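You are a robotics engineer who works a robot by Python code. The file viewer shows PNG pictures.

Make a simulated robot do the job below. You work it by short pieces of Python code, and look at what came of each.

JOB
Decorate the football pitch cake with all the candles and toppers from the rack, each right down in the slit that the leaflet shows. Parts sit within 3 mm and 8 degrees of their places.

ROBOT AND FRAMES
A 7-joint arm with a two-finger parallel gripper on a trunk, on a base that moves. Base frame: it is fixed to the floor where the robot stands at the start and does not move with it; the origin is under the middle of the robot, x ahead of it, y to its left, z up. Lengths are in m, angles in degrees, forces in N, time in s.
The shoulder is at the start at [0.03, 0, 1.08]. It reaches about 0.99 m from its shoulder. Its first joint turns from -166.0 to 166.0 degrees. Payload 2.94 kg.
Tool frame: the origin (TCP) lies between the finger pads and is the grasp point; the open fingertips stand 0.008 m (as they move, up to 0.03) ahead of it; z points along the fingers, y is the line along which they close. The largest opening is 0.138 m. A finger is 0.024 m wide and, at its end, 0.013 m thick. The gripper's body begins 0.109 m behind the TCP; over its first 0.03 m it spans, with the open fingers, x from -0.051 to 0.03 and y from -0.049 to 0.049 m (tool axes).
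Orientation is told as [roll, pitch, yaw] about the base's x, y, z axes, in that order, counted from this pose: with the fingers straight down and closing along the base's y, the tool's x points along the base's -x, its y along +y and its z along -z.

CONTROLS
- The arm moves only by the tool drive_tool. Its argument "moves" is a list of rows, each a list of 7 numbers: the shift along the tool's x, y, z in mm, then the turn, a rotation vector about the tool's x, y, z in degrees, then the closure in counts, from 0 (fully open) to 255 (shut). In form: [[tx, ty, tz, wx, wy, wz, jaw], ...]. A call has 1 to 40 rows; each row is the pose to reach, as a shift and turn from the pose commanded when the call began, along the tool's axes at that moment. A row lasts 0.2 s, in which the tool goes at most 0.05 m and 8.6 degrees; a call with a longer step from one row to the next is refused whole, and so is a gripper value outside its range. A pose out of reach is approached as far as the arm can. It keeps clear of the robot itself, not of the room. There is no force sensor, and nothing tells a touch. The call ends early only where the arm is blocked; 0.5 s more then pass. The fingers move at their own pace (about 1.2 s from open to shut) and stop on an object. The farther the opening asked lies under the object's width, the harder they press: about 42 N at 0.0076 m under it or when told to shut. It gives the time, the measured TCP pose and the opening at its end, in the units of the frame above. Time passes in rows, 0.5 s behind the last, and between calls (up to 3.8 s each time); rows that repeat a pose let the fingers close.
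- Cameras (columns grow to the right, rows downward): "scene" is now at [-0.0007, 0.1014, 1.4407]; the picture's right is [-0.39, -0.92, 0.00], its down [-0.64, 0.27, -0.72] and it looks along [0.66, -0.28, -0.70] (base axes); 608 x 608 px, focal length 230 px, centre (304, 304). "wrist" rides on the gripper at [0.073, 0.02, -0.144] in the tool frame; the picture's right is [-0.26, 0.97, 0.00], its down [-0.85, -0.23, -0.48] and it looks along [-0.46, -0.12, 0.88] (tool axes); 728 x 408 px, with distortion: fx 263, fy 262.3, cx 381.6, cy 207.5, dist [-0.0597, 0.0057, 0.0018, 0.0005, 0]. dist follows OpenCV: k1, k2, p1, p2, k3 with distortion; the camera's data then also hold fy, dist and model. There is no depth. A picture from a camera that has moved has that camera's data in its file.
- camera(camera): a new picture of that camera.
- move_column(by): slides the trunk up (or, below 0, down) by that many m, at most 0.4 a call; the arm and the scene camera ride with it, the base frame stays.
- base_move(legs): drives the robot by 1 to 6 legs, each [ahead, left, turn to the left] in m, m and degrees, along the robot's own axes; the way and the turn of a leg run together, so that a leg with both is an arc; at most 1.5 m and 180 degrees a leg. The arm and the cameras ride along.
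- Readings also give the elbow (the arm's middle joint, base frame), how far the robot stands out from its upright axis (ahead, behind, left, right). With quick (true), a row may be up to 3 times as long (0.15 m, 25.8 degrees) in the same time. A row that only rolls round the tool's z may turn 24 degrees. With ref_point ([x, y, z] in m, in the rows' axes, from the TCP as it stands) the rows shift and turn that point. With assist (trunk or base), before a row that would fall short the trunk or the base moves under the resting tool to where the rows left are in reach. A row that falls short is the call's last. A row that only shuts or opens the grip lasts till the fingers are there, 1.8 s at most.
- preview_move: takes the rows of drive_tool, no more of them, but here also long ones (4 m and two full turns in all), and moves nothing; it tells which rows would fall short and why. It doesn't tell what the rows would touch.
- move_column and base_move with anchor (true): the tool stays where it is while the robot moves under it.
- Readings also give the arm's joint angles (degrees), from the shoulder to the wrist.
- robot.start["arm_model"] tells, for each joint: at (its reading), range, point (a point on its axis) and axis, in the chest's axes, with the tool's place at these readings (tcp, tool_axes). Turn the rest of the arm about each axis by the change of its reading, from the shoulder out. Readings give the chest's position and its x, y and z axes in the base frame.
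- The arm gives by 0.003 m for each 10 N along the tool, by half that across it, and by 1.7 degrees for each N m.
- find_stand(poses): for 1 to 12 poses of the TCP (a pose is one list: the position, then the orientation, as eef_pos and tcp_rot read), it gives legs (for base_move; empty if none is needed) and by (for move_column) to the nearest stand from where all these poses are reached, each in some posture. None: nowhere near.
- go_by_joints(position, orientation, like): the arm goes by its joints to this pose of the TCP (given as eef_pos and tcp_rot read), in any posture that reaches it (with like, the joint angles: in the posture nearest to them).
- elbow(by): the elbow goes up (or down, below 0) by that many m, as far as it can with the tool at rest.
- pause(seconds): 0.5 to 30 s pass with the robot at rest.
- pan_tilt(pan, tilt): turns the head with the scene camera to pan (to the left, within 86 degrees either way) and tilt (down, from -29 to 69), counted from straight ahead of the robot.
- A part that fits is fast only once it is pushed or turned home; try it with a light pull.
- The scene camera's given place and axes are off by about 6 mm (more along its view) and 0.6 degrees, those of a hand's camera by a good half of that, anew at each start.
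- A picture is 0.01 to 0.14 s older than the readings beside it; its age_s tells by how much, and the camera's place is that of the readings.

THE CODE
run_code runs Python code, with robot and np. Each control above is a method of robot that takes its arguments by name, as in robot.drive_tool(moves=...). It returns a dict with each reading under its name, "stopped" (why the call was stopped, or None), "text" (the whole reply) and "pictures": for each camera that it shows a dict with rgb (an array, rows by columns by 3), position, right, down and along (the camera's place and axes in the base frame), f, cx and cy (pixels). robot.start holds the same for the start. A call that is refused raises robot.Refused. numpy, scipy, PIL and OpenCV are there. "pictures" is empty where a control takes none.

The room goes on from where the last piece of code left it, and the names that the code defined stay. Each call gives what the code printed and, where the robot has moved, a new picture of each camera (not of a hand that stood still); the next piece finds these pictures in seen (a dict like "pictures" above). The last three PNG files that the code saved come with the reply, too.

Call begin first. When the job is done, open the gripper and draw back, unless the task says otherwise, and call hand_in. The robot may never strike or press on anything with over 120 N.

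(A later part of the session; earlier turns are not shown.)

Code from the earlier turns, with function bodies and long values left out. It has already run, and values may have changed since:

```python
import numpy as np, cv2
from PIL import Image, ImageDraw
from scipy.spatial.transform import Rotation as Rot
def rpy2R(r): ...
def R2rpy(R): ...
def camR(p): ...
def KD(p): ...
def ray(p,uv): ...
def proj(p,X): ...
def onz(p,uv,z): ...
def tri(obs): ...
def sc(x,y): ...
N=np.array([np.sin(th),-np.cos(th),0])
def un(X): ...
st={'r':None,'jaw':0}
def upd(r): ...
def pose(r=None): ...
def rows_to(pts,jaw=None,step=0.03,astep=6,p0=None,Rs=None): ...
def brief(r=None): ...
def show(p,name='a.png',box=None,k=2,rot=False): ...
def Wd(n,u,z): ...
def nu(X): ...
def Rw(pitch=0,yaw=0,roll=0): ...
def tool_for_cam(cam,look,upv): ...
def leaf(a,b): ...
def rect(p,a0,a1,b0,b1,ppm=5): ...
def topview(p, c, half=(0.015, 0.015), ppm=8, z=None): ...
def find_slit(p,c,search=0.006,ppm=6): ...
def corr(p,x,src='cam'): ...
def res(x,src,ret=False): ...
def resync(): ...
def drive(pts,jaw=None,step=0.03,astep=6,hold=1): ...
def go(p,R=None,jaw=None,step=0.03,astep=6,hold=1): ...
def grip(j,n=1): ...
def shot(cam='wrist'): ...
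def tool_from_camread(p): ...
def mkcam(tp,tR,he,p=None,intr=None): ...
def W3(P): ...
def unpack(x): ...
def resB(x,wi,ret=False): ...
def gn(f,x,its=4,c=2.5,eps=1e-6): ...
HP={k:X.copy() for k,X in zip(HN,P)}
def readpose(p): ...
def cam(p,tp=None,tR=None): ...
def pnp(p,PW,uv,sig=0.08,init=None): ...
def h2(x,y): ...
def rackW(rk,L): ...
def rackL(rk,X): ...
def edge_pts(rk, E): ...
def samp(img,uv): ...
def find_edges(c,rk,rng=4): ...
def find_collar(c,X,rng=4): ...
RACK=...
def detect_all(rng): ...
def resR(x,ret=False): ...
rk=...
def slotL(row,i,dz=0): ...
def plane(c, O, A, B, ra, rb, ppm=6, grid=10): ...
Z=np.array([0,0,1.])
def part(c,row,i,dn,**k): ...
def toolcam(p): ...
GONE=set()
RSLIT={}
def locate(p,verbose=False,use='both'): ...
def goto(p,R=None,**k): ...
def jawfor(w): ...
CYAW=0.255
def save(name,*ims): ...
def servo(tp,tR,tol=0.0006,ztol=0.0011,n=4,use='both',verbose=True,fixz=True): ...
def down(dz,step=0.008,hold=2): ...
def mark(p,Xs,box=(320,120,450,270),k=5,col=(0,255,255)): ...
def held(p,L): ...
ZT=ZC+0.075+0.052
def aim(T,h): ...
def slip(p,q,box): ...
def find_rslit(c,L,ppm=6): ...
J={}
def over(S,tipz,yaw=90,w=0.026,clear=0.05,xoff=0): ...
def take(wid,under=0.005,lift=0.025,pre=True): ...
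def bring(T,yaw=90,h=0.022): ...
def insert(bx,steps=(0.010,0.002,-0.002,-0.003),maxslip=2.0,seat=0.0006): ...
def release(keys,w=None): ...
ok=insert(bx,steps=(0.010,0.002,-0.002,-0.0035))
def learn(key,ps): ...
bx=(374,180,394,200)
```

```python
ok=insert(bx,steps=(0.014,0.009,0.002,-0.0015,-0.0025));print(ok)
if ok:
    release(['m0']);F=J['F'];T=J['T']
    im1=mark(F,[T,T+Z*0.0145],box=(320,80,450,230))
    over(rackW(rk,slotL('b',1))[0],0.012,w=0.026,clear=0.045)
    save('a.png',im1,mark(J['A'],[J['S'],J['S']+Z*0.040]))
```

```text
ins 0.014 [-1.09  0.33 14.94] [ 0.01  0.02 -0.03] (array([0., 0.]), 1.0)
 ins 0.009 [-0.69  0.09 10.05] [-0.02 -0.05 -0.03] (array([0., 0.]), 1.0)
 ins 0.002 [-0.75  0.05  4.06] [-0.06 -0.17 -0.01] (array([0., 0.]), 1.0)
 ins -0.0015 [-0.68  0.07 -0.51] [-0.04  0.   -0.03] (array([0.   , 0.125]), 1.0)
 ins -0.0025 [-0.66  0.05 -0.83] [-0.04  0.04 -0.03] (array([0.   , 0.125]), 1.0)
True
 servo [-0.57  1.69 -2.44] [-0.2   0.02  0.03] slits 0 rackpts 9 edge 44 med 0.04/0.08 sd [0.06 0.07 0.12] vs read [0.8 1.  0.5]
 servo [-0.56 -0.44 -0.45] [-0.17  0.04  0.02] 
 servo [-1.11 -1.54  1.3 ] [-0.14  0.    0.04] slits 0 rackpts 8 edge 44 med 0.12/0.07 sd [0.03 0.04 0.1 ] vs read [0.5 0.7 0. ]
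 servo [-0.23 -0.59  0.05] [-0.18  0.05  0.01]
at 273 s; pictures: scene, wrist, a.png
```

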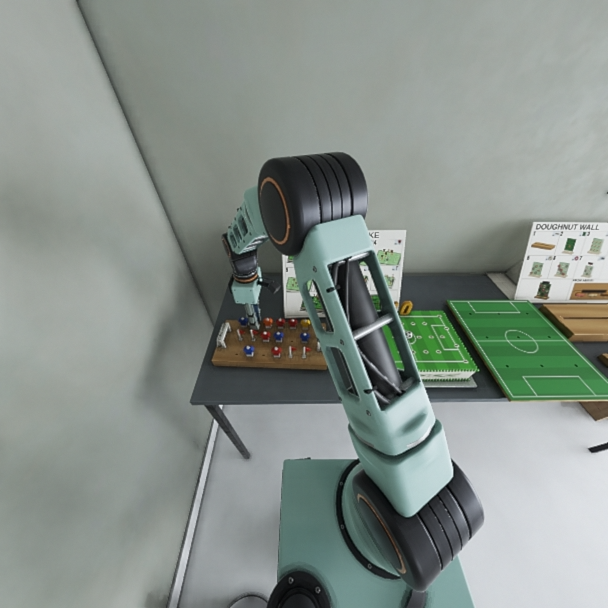

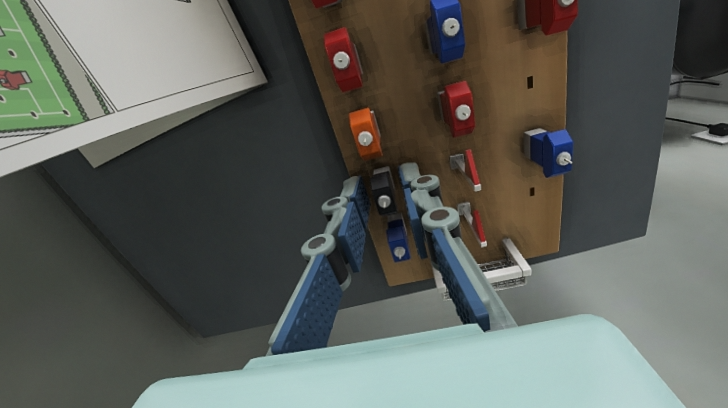

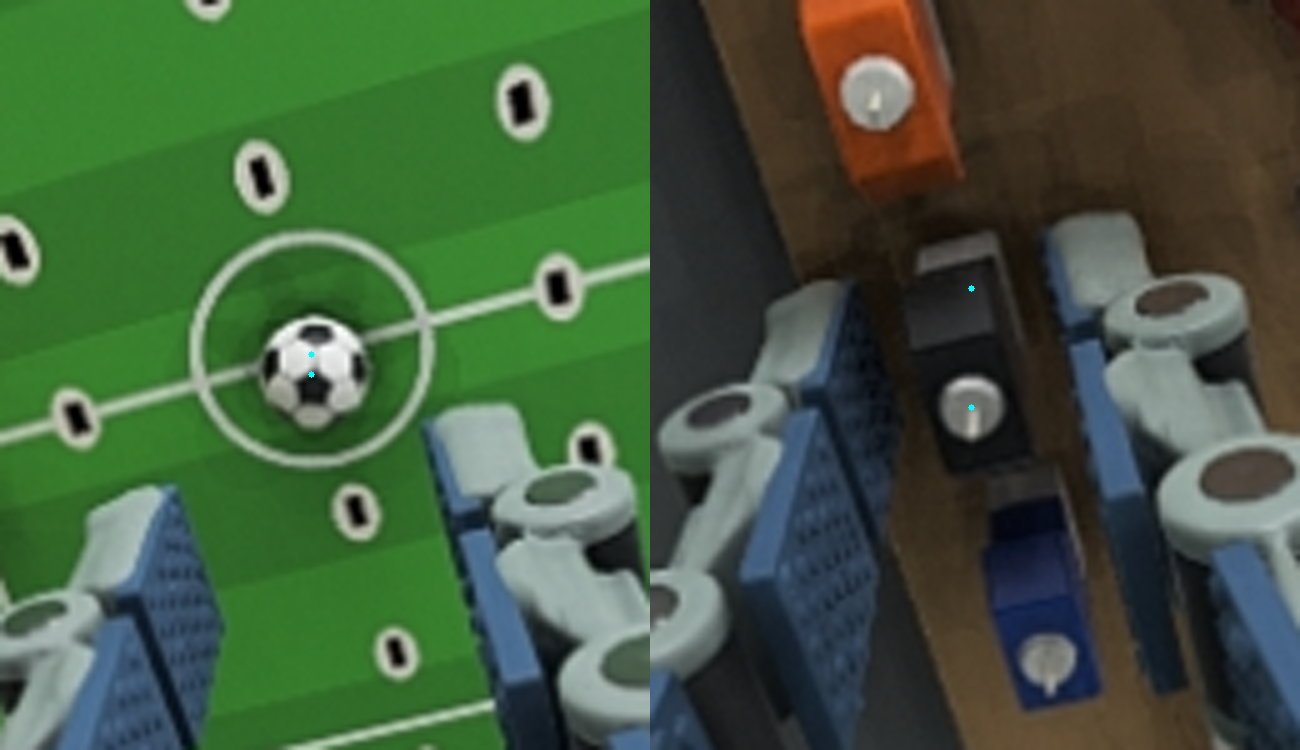

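```python
learn(('f',2),[J['A']])
SBX=(376,192,393,211)
def shirt_finish(key,dest):
    take(0.012,0.006);GONE.add(key)
    s1=slip(J['B'],J['C'],SBX)
    bring(Wd(*HP[dest]));s2=slip(J['B'],J['E'],SBX);print('slip',s1,s2)
    if np.abs(s2[0]).max()>1 or not 0.009<st['r']['opening']<0.015: print('CHECK GRASP');return False
    ok=insert(SBX,steps=(0.014,0.009,0.001,-0.0025))
    if ok: release([dest])
    return ok
ok=shirt_finish(('b',1),'f0');print(ok)
save('a.png',mark(J['E'],[held(J['E'],J['SL']-[0,0,.04]),J['T']]),mark(J.get('F',J['I'][-1]),[J['T'],J['T']+Z*0.04],box=(320,80,450,230)))
```

```text
slit ('f', 2) [[-0.42, 0.36, 0.0]]
open 0.0119 slot in tool [ 0.7   0.3  41.92] moved [-0.02 -0.04 -0.02]
lifted 0.0119
 servo [ 1.97 -0.2  -1.42] [-0.29 -0.08  0.32] slits 13 rackpts 0 edge 0 med 0.02/0.00 sd [0.06 0.05 0.09] vs read [-1.2  0.7  0.3]
 servo [ 0.48 -0.24 -0.42] [-0.31 -0.13  0.31] 
slip (array([0., 0.]), 1.0) (array([0., 0.]), 1.0)
 ins 0.014 [-0.33 -0.64 12.55] [ 0.01 -0.11  0.01] (array([0., 0.]), 1.0)
 ins 0.009 [-0.06 -0.63  7.44] [-0.01 -0.06  0.  ] (array([0., 0.]), 1.0)
 ins 0.001 [-0.09  0.13  0.72] [-0.02  0.    0.  ] (array([0., 0.]), 1.0)
 ins -0.0025 [ 0.12 -0.61 -1.06] [ 0.    0.03 -0.02] (array([0., 0.]), 1.0)
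True
at 292 s; pictures: scene, wrist, a.png
```

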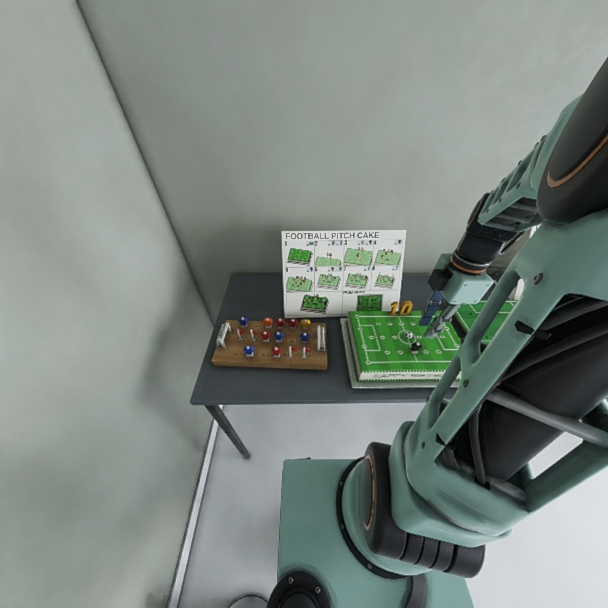

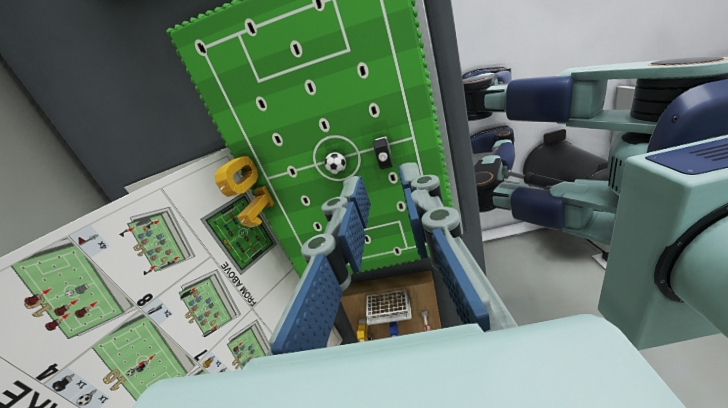

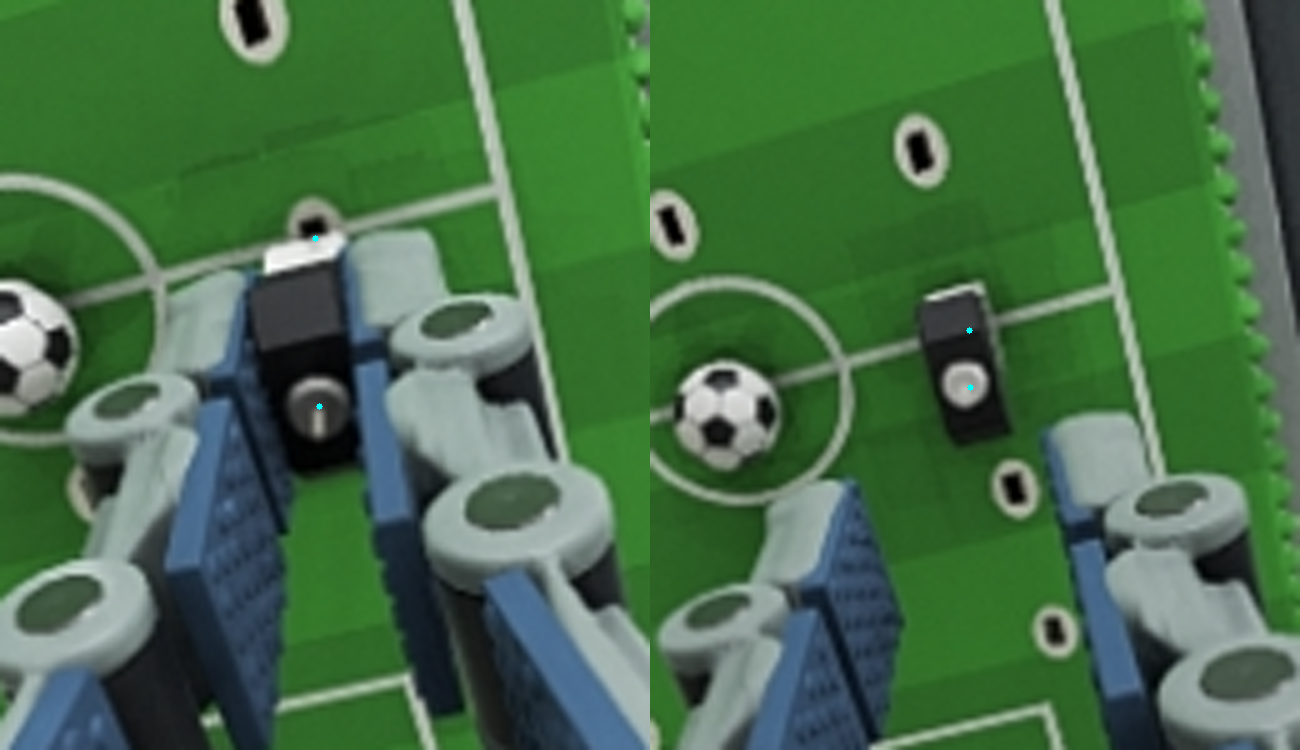

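```python
def sync_slits():
    for k in GONE:
        if k[0] in 'fmb': RSLIT[k]=slotL(*k)+[0.0001,0.00033,0]
def shirt(key,dest):
    print('==',RACK[key[0]][key[1]],key,'->',dest);sync_slits()
    over(rackW(rk,slotL(*key))[0],0.012,w=0.024,clear=0.045)
    q=find_collar(cam(J['A']),J['S']+Z*0.04)
    if q is None or np.linalg.norm(q-proj(cam(J['A']),J['S']+Z*0.04))>2: print('collar not where expected',q);return False
    ok=shirt_finish(key,dest)
    OUT.append(mark(J.get('F',J['A']),[Wd(*HP[dest])+Z*0.04],box=(320,80,450,230),k=4))
    return ok
OUT=[]
ok=shirt(('b',4),'b1') and shirt(('b',3),'b-2');print(ok);brief()
save('a.png',*OUT)
```

```text
== red ('b', 4) -> b1
 servo [-1.14  2.53 -0.6 ] [-0.1  -0.27 -0.23] slits 0 rackpts 10 edge 75 med 0.09/0.10 sd [0.09 0.07 0.14] vs read [-0.4 -0.1  0.2]
 servo [ 0.13 -1.28 -1.15] [-0.25 -0.18 -0.24] 
 servo [ 0.18 -1.12 -1.03] [-0.21 -0.2  -0.24] 
 servo [ 1.37  0.13 -1.  ] [-0.1  -0.19 -0.22] slits 0 rackpts 6 edge 47 med 0.19/0.16 sd [0.06 0.06 0.14] vs read [ 0.1  0.5 -0.7]
 servo [ 0.21 -1.03 -1.15] [-0.06 -0.24 -0.24] 
 servo [0.25 0.1  0.08] [-0.1  -0.25 -0.22] 
collar not where expected None
False
300.2 [0.8737, -0.0566, 0.8713] [0.1, -0.3, 33.5] 0.0241 [-19.8, 31.7, -1.2, 103.4, 1.4, 44.9, -70.1]
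Traceback (most recent call last):
  File "code42", line 15, in <module>
    save('a.png',*OUT)
    ~~~~^^^^^^^^^^^^^^
ValueError: need at least one array to concatenate
at 300 s; pictures: scene, wrist
```

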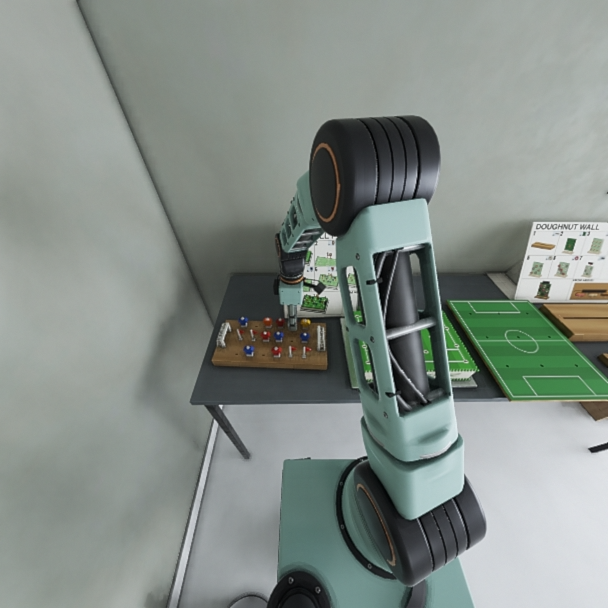

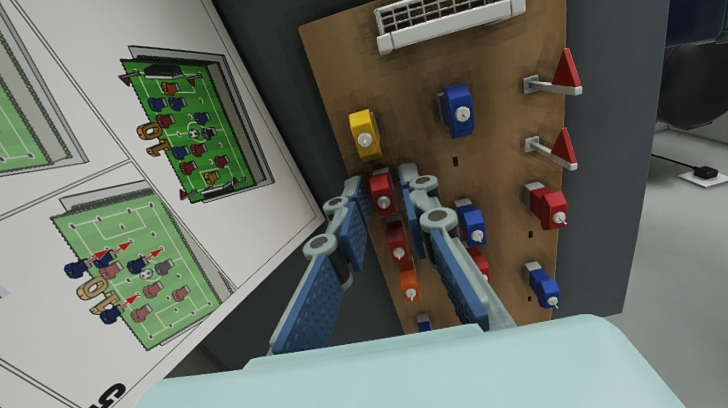

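```python
A=J['A'];print(A['err']);uv=proj(cam(A),J['S']+Z*0.04);print(uv);x,y=int(uv[0]),int(uv[1]);print(A['rgb'][y-8:y+9:2,x-8:x+9:2].min(2))
save('a.png',mark(A,[J['S'],J['S']+Z*0.04]))
```

```text
{('m', 3): [0.1, 0.0], ('m', 5): [0.02, 0.1], ('b', 3): [-0.05, -0.21], ('b', 5): [0.04, 0.19], ('f', 0): [-0.25, -0.11], ('m', 4): [-0.27, -0.21], ('f', 2): [-0.38, -0.35]}
[383.4086 202.06  ]
[[ 16  17  12  14  14  16  17  16  20]
 [ 17  17  14  53  86  74  21  17  18]
 [ 13  16  82 129 138 140  93  35  15]
 [ 14  37  89  82  83  79  97  73  13]
 [ 15  43  83  77  93  81  87  79  17]
 [ 12  25  81  79 130  88  88  58  16]
 [ 11  11  50  82 137  94  79  17  13]
 [ 15  13  11  30  67  48  18  15  15]
 [ 15  17  13  10  13  14  14  15  15]]
at 300 s; pictures: a.png
```

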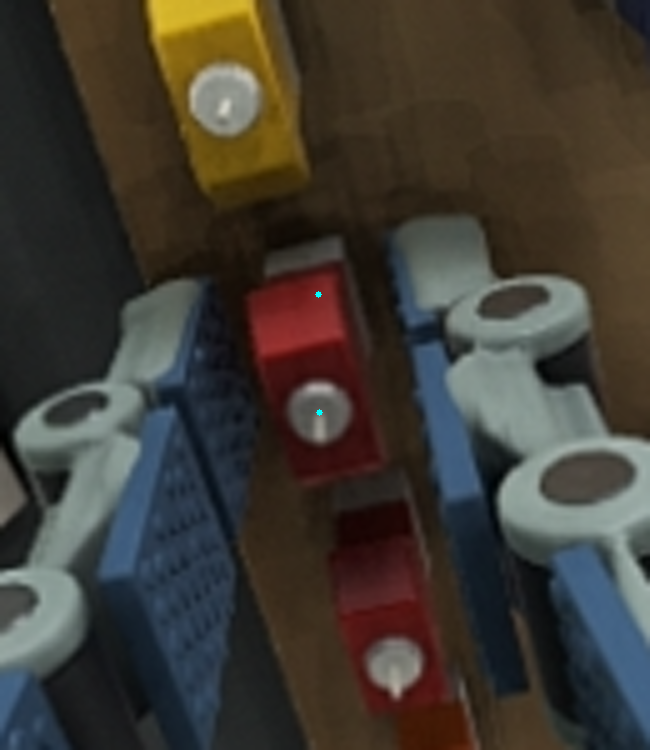

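```python
exec(open('h5.py').read().replace('if hi<110','if hi<65'))
ok=shirt_finish(('b',4),'b1');OUT=[mark(J.get('F',J['A']),[J['T']+Z*0.04],box=(320,80,450,230),k=4)]
ok=ok and shirt(('b',3),'b-2');print(ok);brief()
save('a.png',*OUT)
```

```text
open 0.012 slot in tool [-0.1  -0.33 41.86] moved [ 0.   -0.07 -0.06]
lifted 0.012
 servo [ 2.65 -0.29 -0.26] [-0.   -0.05  0.05] slits 15 rackpts 0 edge 0 med 0.03/0.00 sd [0.04 0.04 0.06] vs read [-1.8 -0.1  0.5]
 servo [-0.34 -0.23  0.14] [ 0.01 -0.05  0.04] 
slip (array([0., 0.]), 0.99) (array([-0.125,  0.   ]), 0.98)
 ins 0.014 [-0.13  0.   14.54] [ 0.    0.06 -0.01] (array([0., 0.]), 1.0)
 ins 0.009 [-0.48 -0.02  8.59] [ 0.    0.27 -0.01] (array([0., 0.]), 1.0)
 ins 0.001 [-0.48  0.01  1.42] [-0.    0.27  0.  ] (array([0., 0.]), 1.0)
 ins -0.0025 [-0.54  0.01 -0.92] [-0.01  0.05  0.01] (array([0., 0.]), 1.0)
== red ('b', 3) -> b-2
 servo [-0.67  0.34  1.14] [ 0.11 -0.06 -0.23] slits 0 rackpts 12 edge 57 med 0.11/0.12 sd [0.07 0.07 0.13] vs read [0.6 0.1 0.3]
 servo [ 0.9   0.61 -0.66] [ 0.1  -0.1  -0.22] slits 0 rackpts 11 edge 48 med 0.11/0.19 sd [0.04 0.04 0.09] vs read [ 0.1  0.6 -0.7]
 servo [-0.14 -0.48  0.37] [ 0.13 -0.08 -0.21] 
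open 0.0122 slot in tool [ 0.33  0.23 41.6 ] moved [ 0.06 -0.08 -0.03]
lifted 0.0122
 servo [2.62 0.11 0.87] [-0.18  0.04  0.15] slits 9 rackpts 0 edge 0 med 0.03/0.00 sd [0.07 0.06 0.11] vs read [-0.9 -0.2  0.5]
 servo [-0.61  0.17 -0.2 ] [-0.16  0.08  0.17] 
 servo [-0.47  0.12  0.86] [-0.17  0.07  0.17] 
slip (array([0., 0.]), 0.99) (array([0., 0.]), 0.99)
 ins 0.014 [-0.03 -0.18 14.72] [0.   0.15 0.  ] (array([0., 0.]), 1.0)
 ins 0.009 [-0.48 -0.36  9.11] [0.02 0.25 0.02] (array([0., 0.]), 1.0)
 ins 0.001 [-0.42 -0.36  1.78] [-0.01  0.46  0.02] (array([0., 0.]), 1.0)
 ins -0.0025 [-0.44 -1.08 -1.15] [-0.06  0.31  0.03] (array([0., 0.]), 1.0)
True
339.9 [0.6416, -0.2037, 0.9997] [0.2, -0.2, 36.1] 0.0238 [6.3, 17.5, -9.9, 101.9, 3.5, 61.1, -107.9]
at 340 s; pictures: scene, wrist, a.png
```

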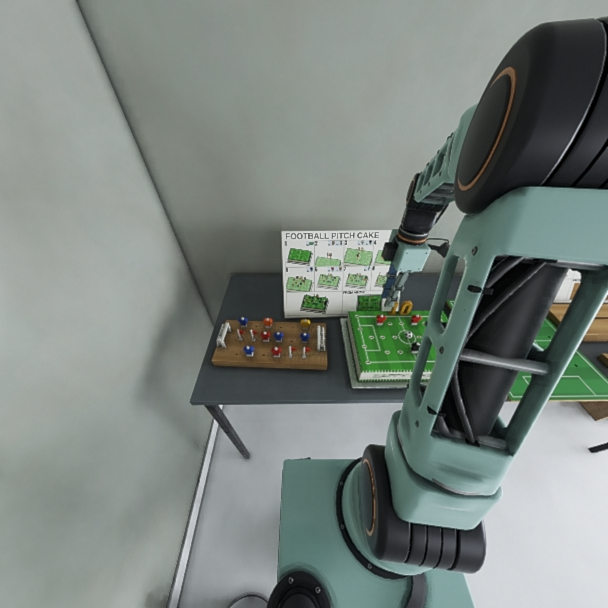

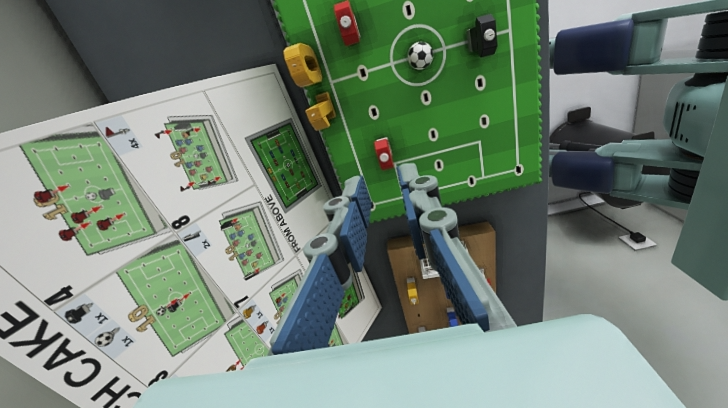

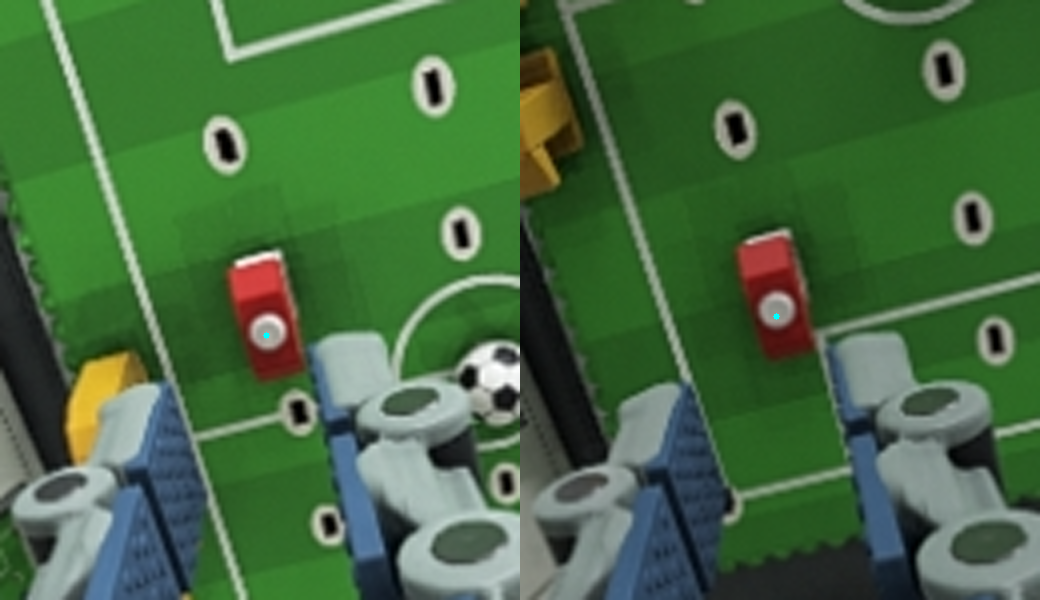

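```python
OUT=[]
ok=shirt(('m',2),'m-1') and shirt(('f',3),'f-2');print(ok);brief()
if OUT: save('a.png',*OUT)
```

```text
== red ('m', 2) -> m-1
 servo [-0.23  1.23 -0.93] [-0.17 -0.12  0.28] slits 0 rackpts 10 edge 71 med 0.07/0.09 sd [0.07 0.07 0.11] vs read [ 0.8 -0.3 -0.6]
 servo [-0.28 -0.33  0.16] [-0.13 -0.1   0.26] 
 servo [-0.79 -0.35  0.14] [-0.11 -0.18  0.27] slits 0 rackpts 9 edge 59 med 0.19/0.12 sd [0.05 0.05 0.1 ] vs read [ 0.   0.2 -0.3]
 servo [ 0.15 -0.46  0.1 ] [-0.13 -0.13  0.26] 
open 0.0119 slot in tool [ 0.5  -1.07 41.98] moved [-0.92  0.    0.08]
lifted 0.0119
 servo [2.42 0.29 0.97] [-0.04 -0.04 -0.03] slits 9 rackpts 0 edge 0 med 0.03/0.00 sd [0.07 0.06 0.06] vs read [-0.2 -0.1  0.8]
 servo [0.56 0.26 0.98] [-0.09 -0.05 -0.02] 
slip (array([0., 0.]), 1.0) (array([-0.125,  0.   ]), 0.99)
 ins 0.014 [-0.36  0.48 14.98] [-0.06 -0.01 -0.01] (array([0., 0.]), 1.0)
 ins 0.009 [-0.14 -0.2   9.58] [-0.02  0.03  0.  ] (array([0., 0.]), 1.0)
 ins 0.001 [-0.16 -0.22  2.11] [-0.02 -0.   -0.01] (array([0., 0.]), 1.0)
 ins -0.0025 [-0.41 -0.27 -1.  ] [-0.01  0.05 -0.01] (array([0., 0.]), 0.99)
== red ('f', 3) -> f-2
 servo [ 0.44 -1.52 -1.02] [0.06 0.05 0.04] slits 0 rackpts 9 edge 58 med 0.12/0.17 sd [0.09 0.08 0.13] vs read [ 0.4  0.3 -0.2]
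 servo [-0.61  0.54 -1.15] [0.07 0.08 0.07] 
 servo [-0.69  0.94 -0.81] [0.12 0.09 0.04] slits 0 rackpts 8 edge 56 med 0.19/0.18 sd [0.07 0.05 0.12] vs read [ 0.7  0.2 -0.1]
 servo [ 0.3  -0.66 -0.92] [0.11 0.11 0.07] 
 servo [-0.75  0.42 -1.04] [0.1  0.04 0.05] 
 servo [ 0.29  0.31 -0.88] [0.1  0.12 0.06] 
open 0.012 slot in tool [-1.46 -0.1  42.91] moved [-0.04 -1.05  0.04]
lifted 0.012
 servo [ 3.04 -1.29  1.05] [-0.25  0.02  0.39] slits 8 rackpts 0 edge 0 med 0.01/0.00 sd [0.07 0.06 0.12] vs read [-0.7 -0.4 -0.4]
 servo [-0.44  1.07  1.36] [-0.26  0.01  0.42] 
 servo [-1.49 -0.03  0.32] [-0.25 -0.02  0.39] 
 servo [-0.46  0.04  0.38] [-0.25  0.01  0.4 ] 
slip (array([-0.125,  0.   ]), 0.96) (array([-0.125,  0.   ]), 0.97)
 ins 0.014 [-0.12 -0.12 14.3 ] [0.01 0.01 0.  ] (array([0., 0.]), 1.0)
 ins 0.009 [ 0.03 -0.48  9.48] [-0.07 -0.01  0.01] (array([0., 0.]), 1.0)
 ins 0.001 [ 0.02 -0.49  1.24] [0.   0.01 0.03] (array([0., 0.]), 1.0)
 ins -0.0025 [ 0.07 -0.51 -0.93] [-0.02 -0.02  0.01] (array([0., 0.]), 1.0)
True
389.5 [0.5762, -0.12, 0.9964] [0.1, -0.2, 35.9] 0.024 [4.8, 2.9, -15.1, 121.5, 1.1, 55.8, -110.8]
at 390 s; pictures: scene, wrist, a.png
```

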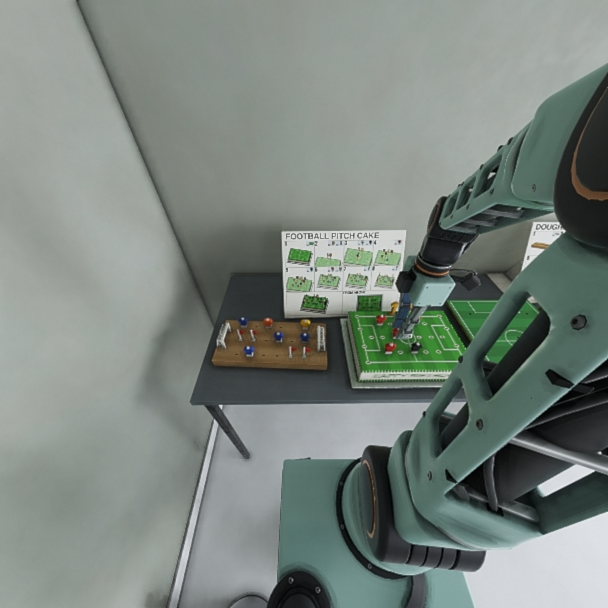

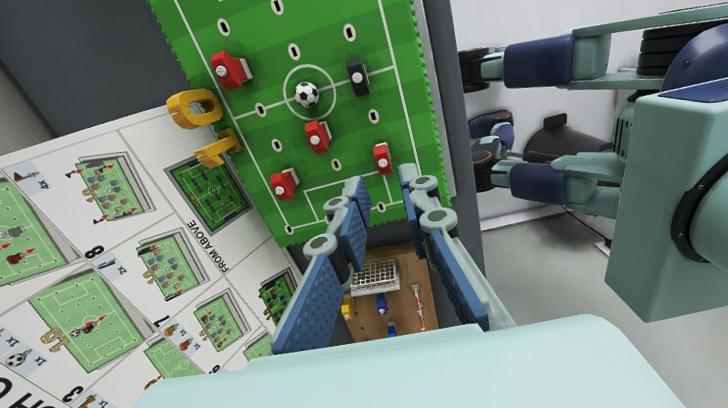

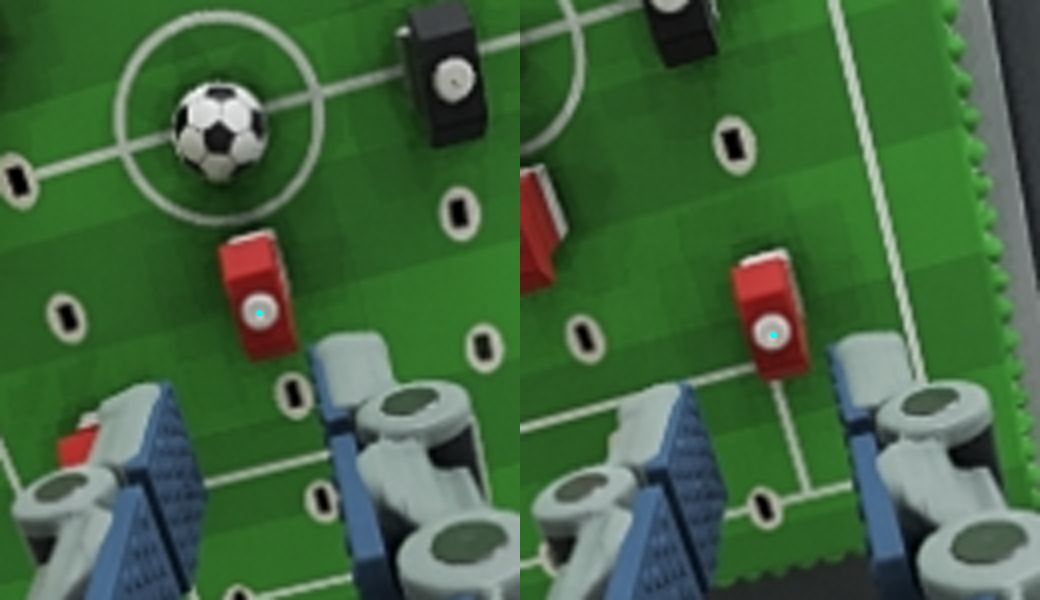

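```python
OUT=[]
ok=shirt(('b',0),'b-1') and shirt(('f',1),'b2');print(ok);brief()
if OUT: save('a.png',*OUT)
```

```text
== blue ('b', 0) -> b-1
 servo [-4.08  1.13 -0.43] [-0.03 -0.08  0.03] slits 0 rackpts 7 edge 48 med 0.13/0.09 sd [0.08 0.09 0.15] vs read [ 0.9  0.5 -0. ]
 servo [ 0.93 -0.1  -0.73] [-0.01  0.03  0.05] 
 servo [ 3.24 -0.81 -0.54] [ 0.   -0.06  0.04] slits 0 rackpts 6 edge 44 med 0.15/0.05 sd [0.04 0.06 0.11] vs read [ 0.8 -0.4  0.2]
 servo [ 0.19  0.24 -0.4 ] [ 0.01 -0.07  0.04] 
open 0.0119 slot in tool [-0.28 -0.08 42.73] moved [ 0.05 -0.04  0.33]
lifted 0.0119
 servo [-0.25  0.12 -0.87] [ 0.03 -0.2   0.38] slits 10 rackpts 0 edge 0 med 0.04/0.00 sd [0.06 0.06 0.08] vs read [-0.8 -0.6 -0.5]
slip (array([-0.125,  0.   ]), 0.99) (array([-0.125, -0.125]), 0.99)
 ins 0.014 [-0.28 -0.62 12.55] [ 0.02 -0.04 -0.04] (array([0., 0.]), 1.0)
 ins 0.009 [-1.28 -0.66  6.85] [ 0.02 -0.06 -0.04] (array([0., 0.]), 1.0)
 ins 0.001 [-1.28 -0.68 -0.2 ] [ 0.03 -0.01 -0.04] (array([0., 0.]), 1.0)
 ins -0.0025 [-1.33 -0.76 -1.24] [ 0.   -0.18 -0.04] (array([0., 0.]), 1.0)
== blue ('f', 1) -> b2
 servo [-1.2   0.53 -0.2 ] [-0.29 -0.04  0.14] slits 0 rackpts 12 edge 56 med 0.20/0.19 sd [0.1  0.09 0.15] vs read [-0.7  0.4 -0.2]
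 servo [-0.09  0.6  -0.42] [-0.32 -0.04  0.15] 
 servo [ 0.04 -0.37  0.72] [-0.28 -0.06  0.15] slits 0 rackpts 11 edge 56 med 0.26/0.19 sd [0.07 0.05 0.12] vs read [-0.   0.5 -0.7]
open 0.012 slot in tool [ 0.57  0.04 41.25] moved [ 0.04 -0.01 -0.02]
lifted 0.012
 servo [0.81 0.08 1.25] [-0.21 -0.03  0.46] slits 11 rackpts 0 edge 0 med 0.02/0.00 sd [0.05 0.05 0.1 ] vs read [-0.9  0.2  1.6]
 servo [-0.02  0.09  0.52] [-0.19 -0.09  0.44] 
slip (array([0., 0.]), 1.0) (array([-0.375, -4.625]), 0.91)
CHECK GRASP
False
430.0 [0.5215, -0.2916, 0.9351] [0.1, -0.3, 35.7] 0.012 [21.2, 30.8, -12.8, 93.6, 7.9, 56.7, -126.7]
at 430 s; pictures: scene, wrist, a.png
```

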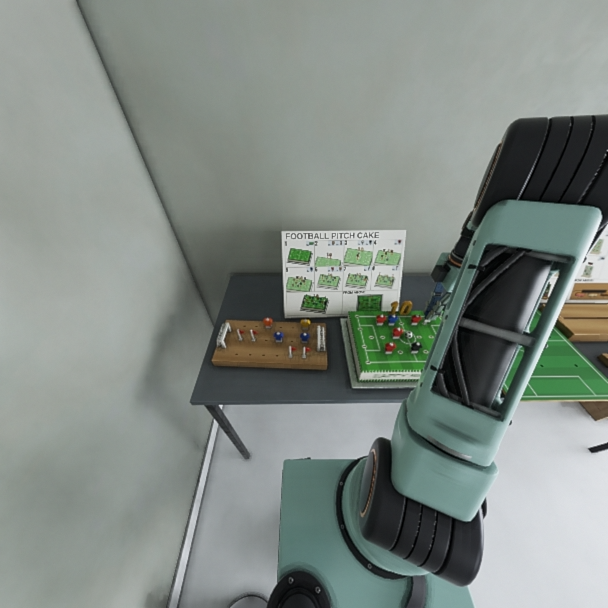

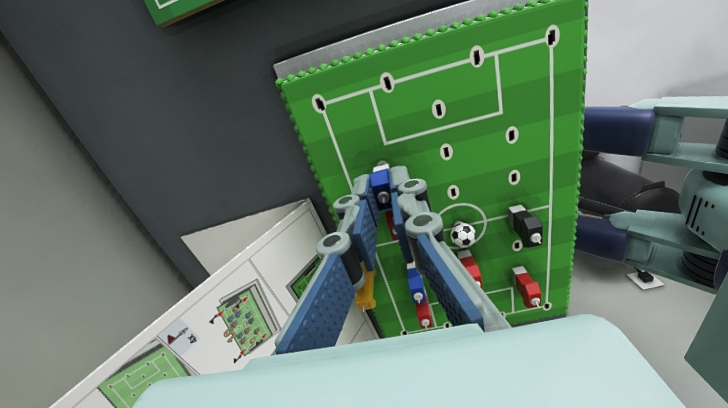

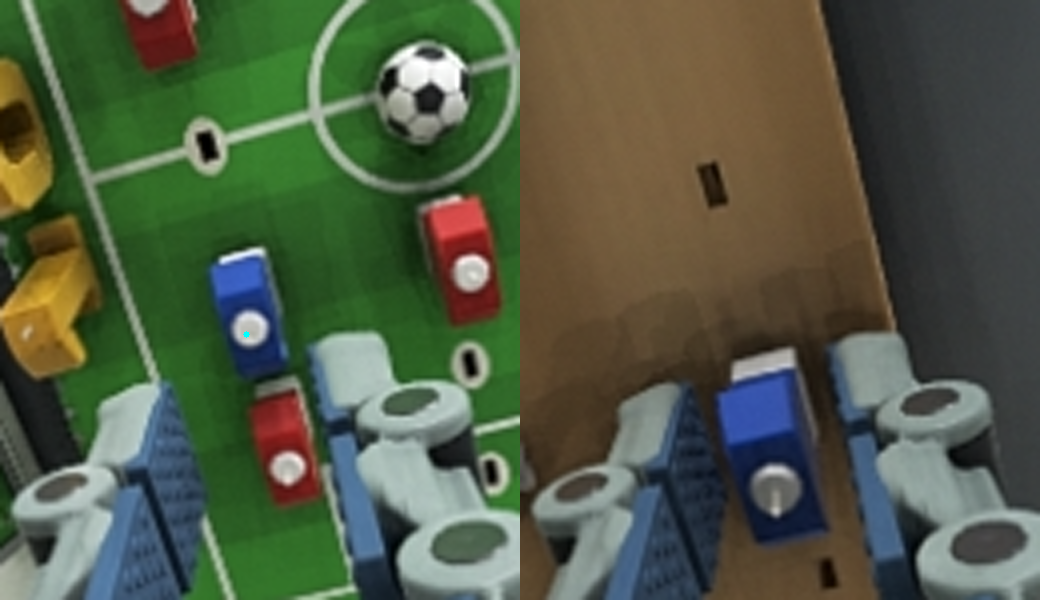

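```python
save('a.png',*[mark(J[k],[held(J[k],J['SL']-[0,0,.04]),held(J[k],J['SL'])],box=(350,145,420,235),k=7) for k in 'BCE'])
```

```text
at 430 s; pictures: a.png
```

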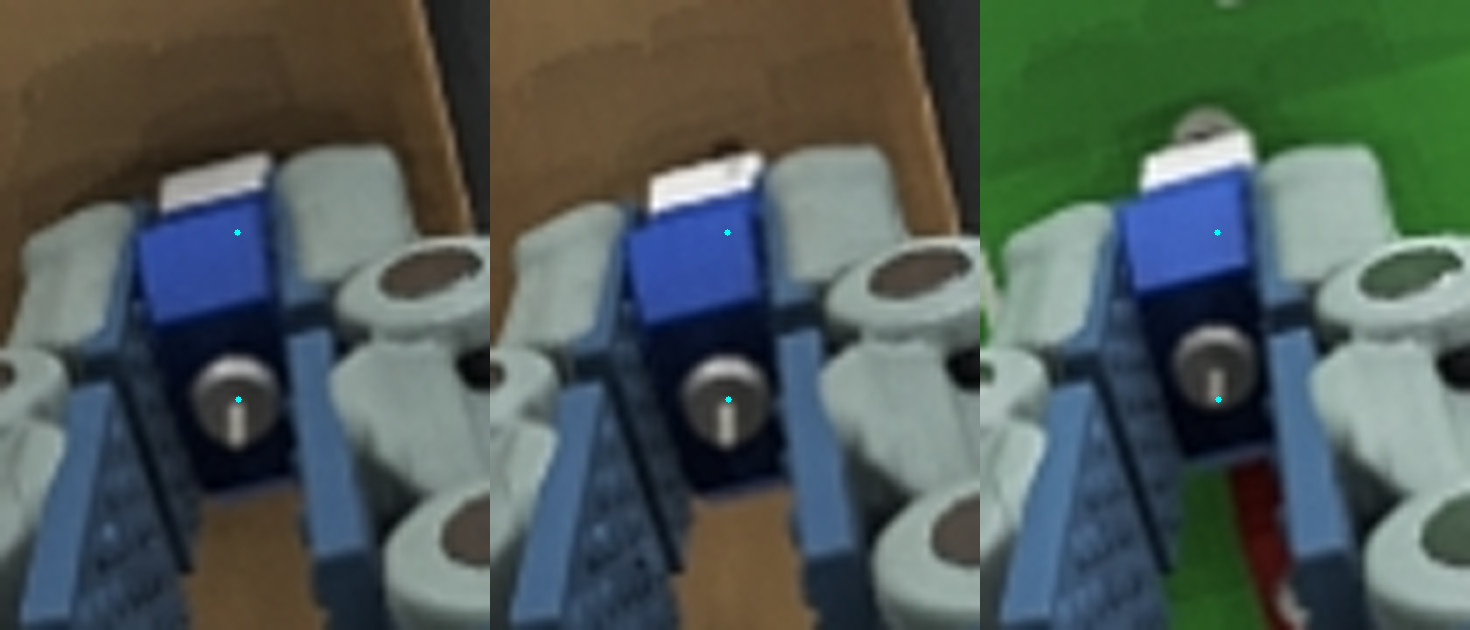

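```python
down(-0.015,step=0.005);G1=locate(shot(),use='cake');print(slip(J['E'],G1,(376,188,393,207)))
grip(255,2);G2=locate(shot(),use='cake');print(slip(G1,G2,(376,188,393,207)),st['r']['opening'])
def tview(p,zt,ra=(-16,16),rb=(-22,22),ppm=14):
    return plane(toolcam(p),np.array([0,0,zt]),np.array([0,1.,0]),np.array([1.,0,0]),ra,rb,ppm,grid=5)
zs=J['SL'][2]
save('a.png',*[show(p,None,box=(365,160,402,222),k=14) for p in (J['C'],G2)])
Image.fromarray(np.hstack([tview(J['C'],zs-0.038),tview(G2,zs-0.038),tview(G2,zs-0.038+0.006)])).save('b.png')
```

```text
(array([0., 0.]), 1.0)
(array([0., 0.]), 1.0) 0.012
at 432 s; pictures: scene, wrist, a.png, b.png
```

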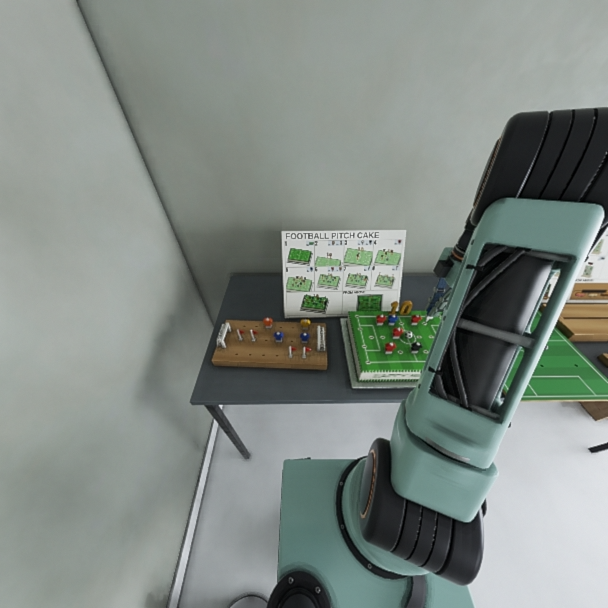

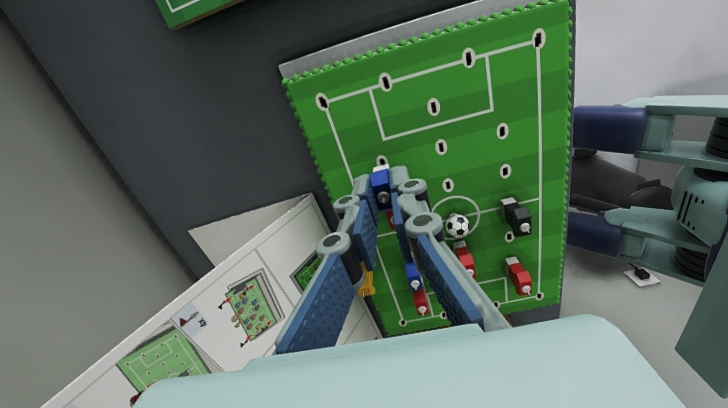

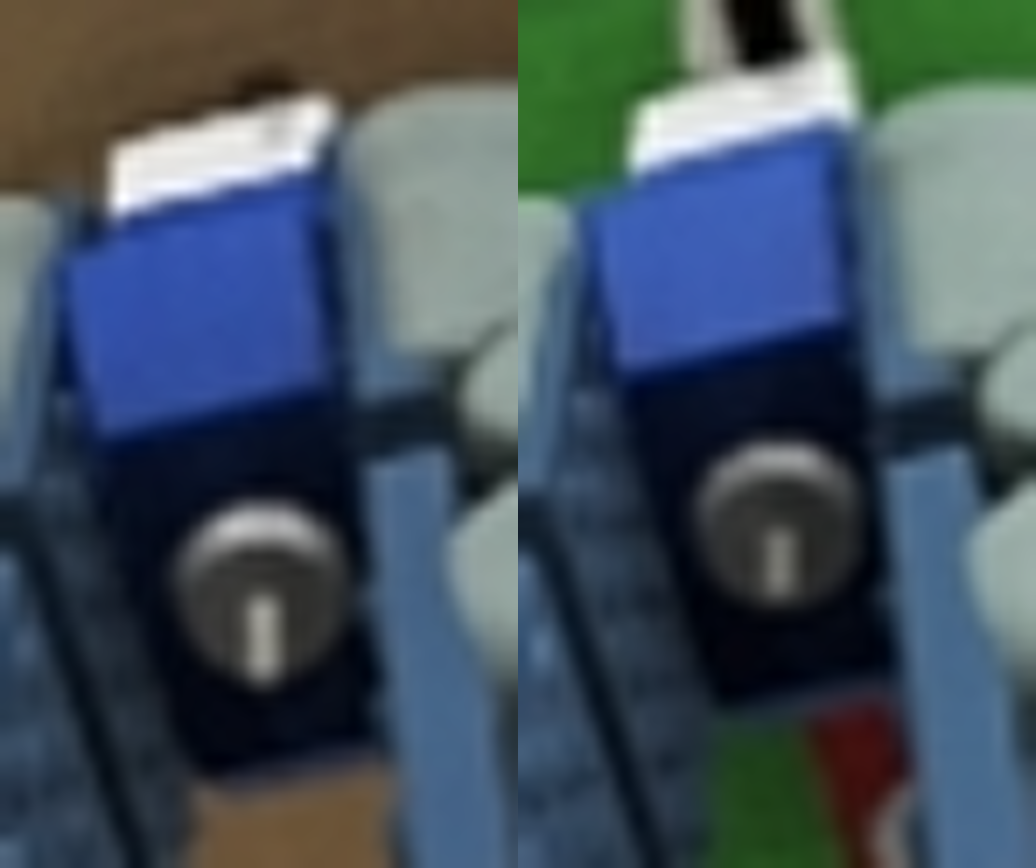

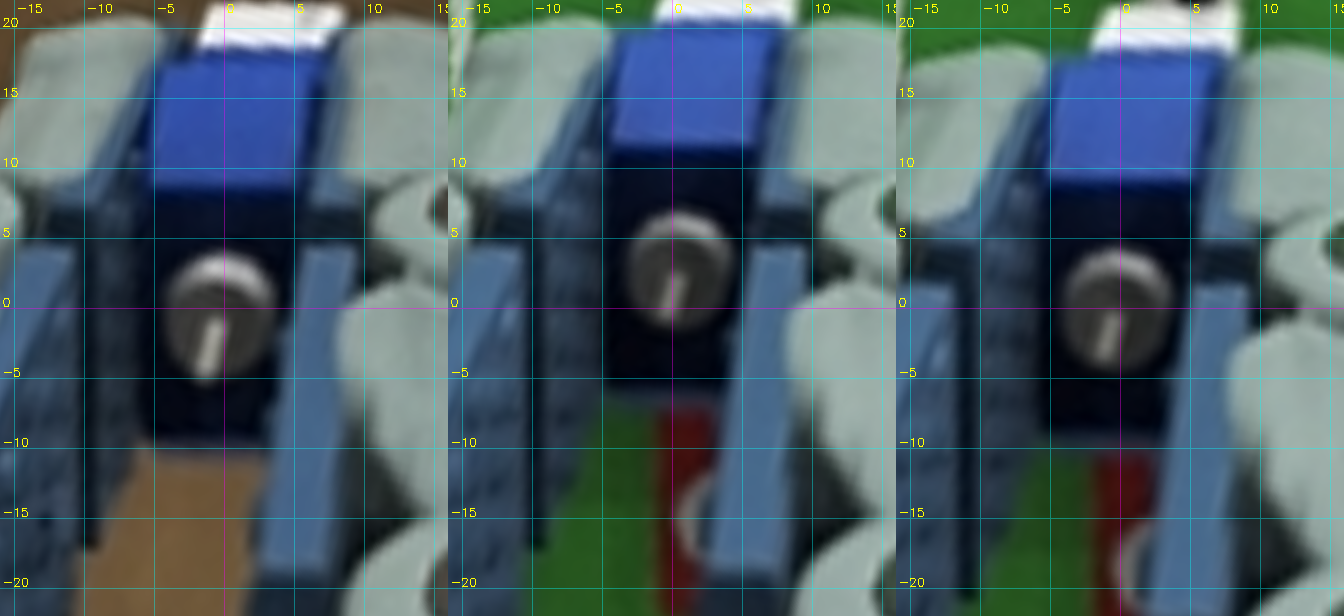

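```python
tc=toolcam(J['C']);zs=J['SL'][2]
F_=[((110,148),(117,102),0.0,.3),((70,262),(75,208),0.030,.3),((105,432),(104,368),0.038,.25),((328,380),(324,318),0.038,.25),((260,594),(260,526),0.039,.2),((265,680),(262,595),0.046,.5),((200,795),(202,722),0.030,.5)]
def px(a): return np.array([365,160])+(np.array(a)+0.5)/14-0.5
PT=np.array([onz(tc,px(a),zs-hh) for a,b,hh,s_ in F_]);print(np.round(PT*1000,1))
O=J['SL'].copy()
def mv(v,X): return (X-O)@Rot.from_rotvec([0,v[2],0]).as_matrix().T+O+[v[0],0,v[1]]
def f(v): return ((proj(tc,mv(v,PT))-np.array([px(b) for a,b,hh,s_ in F_]))/np.array([s_ for *_,s_ in F_])[:,None]).ravel()
v,sd=gn(f,np.zeros(3),4);print(v*1000,np.degrees(v[2]),sd*1000,np.round(f(v),1))
print('tip shift',(mv(v,O+[0,0,0.014])-O-[0,0,0.014])*1000)
def f2(w): return f(np.r_[w,0])
w,sd=gn(f2,np.zeros(2),4);print(w*1000,sd*1000,np.round(f2(w),1))
```

```text
[[  8.7  -6.3  41.3]
 [ 14.1  -5.5  11.3]
 [  8.9  -5.    3.3]
 [  8.8   5.2   3.3]
 [ -0.2  -0.4   2.3]
 [ -0.8  -0.3  -4.7]
 [-14.5  -7.3  11.3]]
[ 0.1995  6.6578 -0.4543] -0.026031450747261625 [0.2989 0.5396 6.814 ] [-0.8  0.3  0.1 -0.6  1.5 -0.   0.1 -0.2 -0.4 -0.3  0.2  1.5 -0.2  0.5]
tip shift [0.1931 0.     6.6578]
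[0.2119 6.6663] [0.2308 0.526 ] [-0.9  0.2  0.1 -0.6  1.5 -0.   0.1 -0.2 -0.4 -0.2  0.2  1.5 -0.2  0.5]
at 432 s; pictures: none, as the robot has not moved
```

```python
J['SL']=J['SL']+[0.0002,0,0.0067];SL=J['SL'];T=J['T']
p=locate(shot(),use='cake');down(nu(held(p,SL)-T)[2]-0.022,step=0.006)
J['E']=servo(lambda p:T+Z*0.022-p['eR']@SL,J['Rc'],use='cake',ztol=0.003)
bx2=(376,188,393,207);print(slip(G2,J['E'],bx2))
ok=insert(bx2,steps=(0.014,0.009,0.002,-0.0015,-0.0035));print(ok)
if ok: release(['b2']);save('a.png',mark(J['F'],[T+Z*0.04],box=(320,80,450,230),k=4))
```

```text
servo [2.4  0.56 0.33] [-0.18 -0.02  0.47] slits 13 rackpts 0 edge 0 med 0.03/0.00 sd [0.04 0.05 0.08] vs read [-1.2 -0.4  0.3]
 servo [0.35 0.45 1.56] [-0.2  -0.08  0.45] 
(array([0., 0.]), 1.0)
 ins 0.014 [-0.11 -0.47 13.74] [0.12 0.03 0.  ] (array([0., 0.]), 1.0)
 ins 0.009 [-0.48 -0.21  9.35] [0.01 0.02 0.  ] (array([0., 0.]), 1.0)
 ins 0.002 [-0.42 -0.2   2.28] [ 0.02  0.19 -0.  ] (array([0., 0.]), 1.0)
 ins -0.0015 [-0.46 -0.14 -0.83] [-0.02  0.02  0.  ] (array([0., 0.]), 1.0)
 ins -0.0035 [-0.46 -0.19 -0.97] [-0.01  0.13 -0.03] (array([0., 0.]), 1.0)
True
at 443 s; pictures: scene, wrist, a.png
```

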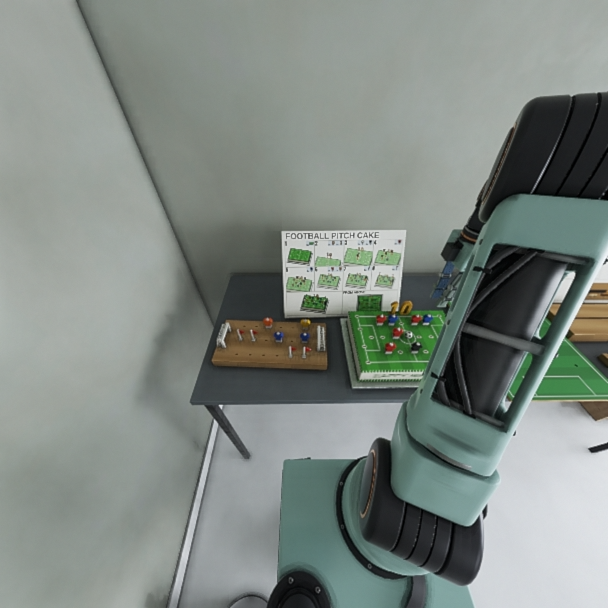

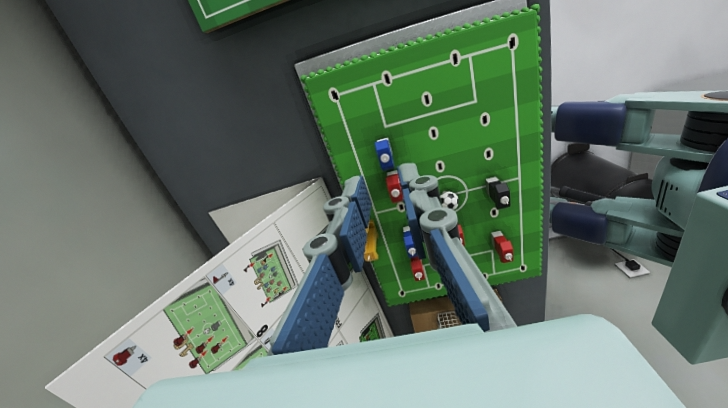

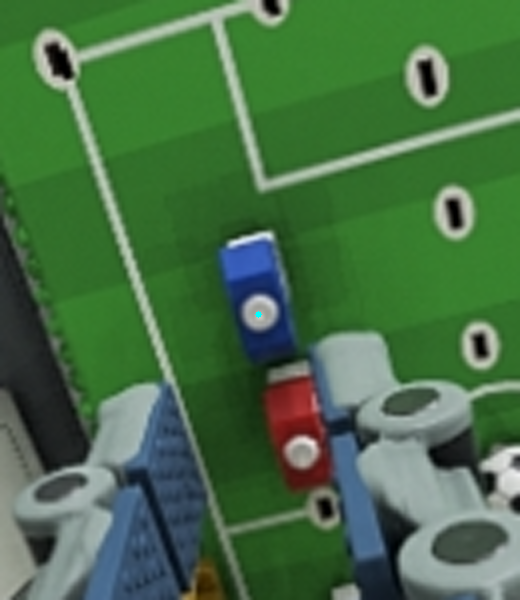

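```python
def bring(T,yaw=90,h=0.022,bx=None,via=None):
    Rc=Rw(0,yaw+CYAW);SL=J['SL'];J['T']=T;J['Rc']=Rc
    go(np.r_[st['cp'][:2],ZT+0.01],hold=0)
    p=T-Rc@SL
    if via is not None: goto(*via,step=0.03,astep=8,hold=0)
    goto(np.r_[p[:2],ZT+0.01],Rc,step=0.03,astep=8,hold=1)
    J['D']=shot()
    if bx is not None:
        s_=slip(J['C'],J['D'],bx);print('carry slip',s_,st['r']['opening'])
        if np.abs(s_[0]).max()>0.8: return False
    goto(p+Z*h+N*0.001,Rc,step=0.015,hold=2)
    J['E']=servo(lambda p:T+Z*h-p['eR']@SL,Rc,use='cake',ztol=0.003,n=4)
    return True
def shirt_finish(key,dest):
    take(0.012,None);GONE.add(key)
    s1=slip(J['B'],J['C'],SBX)
    if not bring(Wd(*HP[dest]),bx=SBX): print('SLIPPED');return False
    s2=slip(J['B'],J['E'],SBX);print('slip',s1,s2)
    if np.abs(s2[0]).max()>1 or not 0.009<st['r']['opening']<0.015: print('CHECK GRASP');return False
    ok=insert(SBX,steps=(0.014,0.009,0.001,-0.003))
    if ok: release([dest])
    return ok
OUT=[]
ok=shirt(('m',3),'m2') and shirt(('m',5),'f1');print(ok);brief()
if OUT: save('a.png',*OUT)
```

```text
== blue ('m', 3) -> m2
 servo [-1.18  0.9  -0.61] [-0.01 -0.05 -0.01] slits 0 rackpts 8 edge 81 med 0.18/0.08 sd [0.09 0.08 0.14] vs read [-0.   1.1 -0.3]
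 servo [ 0.1   0.89 -0.37] [-0.03 -0.01 -0.02] 
 servo [ 0.56 -0.81 -1.61] [ 0.17 -0.1  -0.03] slits 0 rackpts 10 edge 67 med 0.17/0.17 sd [0.05 0.05 0.09] vs read [-0.1  0.5  0.1]
 servo [ 0.44  0.11 -0.13] [ 0.1  -0.08 -0.02] 
open 0.0121 slot in tool [-0.24 -0.42 41.99] moved [-0.04 -0.03 -0.14]
lifted 0.0121
carry slip (array([0., 0.]), 0.99) 0.0121
 servo [ 3.66 -0.42  1.64] [-0.03 -0.01  0.35] slits 8 rackpts 0 edge 0 med 0.03/0.00 sd [0.05 0.06 0.07] vs read [-1.8  0.2  1.2]
 servo [ 0.2  -0.51  1.93] [-0.06 -0.04  0.35] 
slip (array([0., 0.]), 0.99) (array([0., 0.]), 0.98)
 ins 0.014 [ 0.61 -0.07 15.43] [-0.03  0.11  0.02] (array([0., 0.]), 1.0)
 ins 0.009 [-0.21 -0.04 12.34] [-0.25 -0.04  0.13] (array([0., 0.]), 1.0)
NOT GOING IN
False
463.5 [0.49, -0.2509, 0.9245] [0.3, -0.1, 36.0] 0.0121 [20.2, 26.3, -17.0, 103.6, 9.3, 51.8, -131.8]
at 464 s; pictures: scene, wrist, a.png
```

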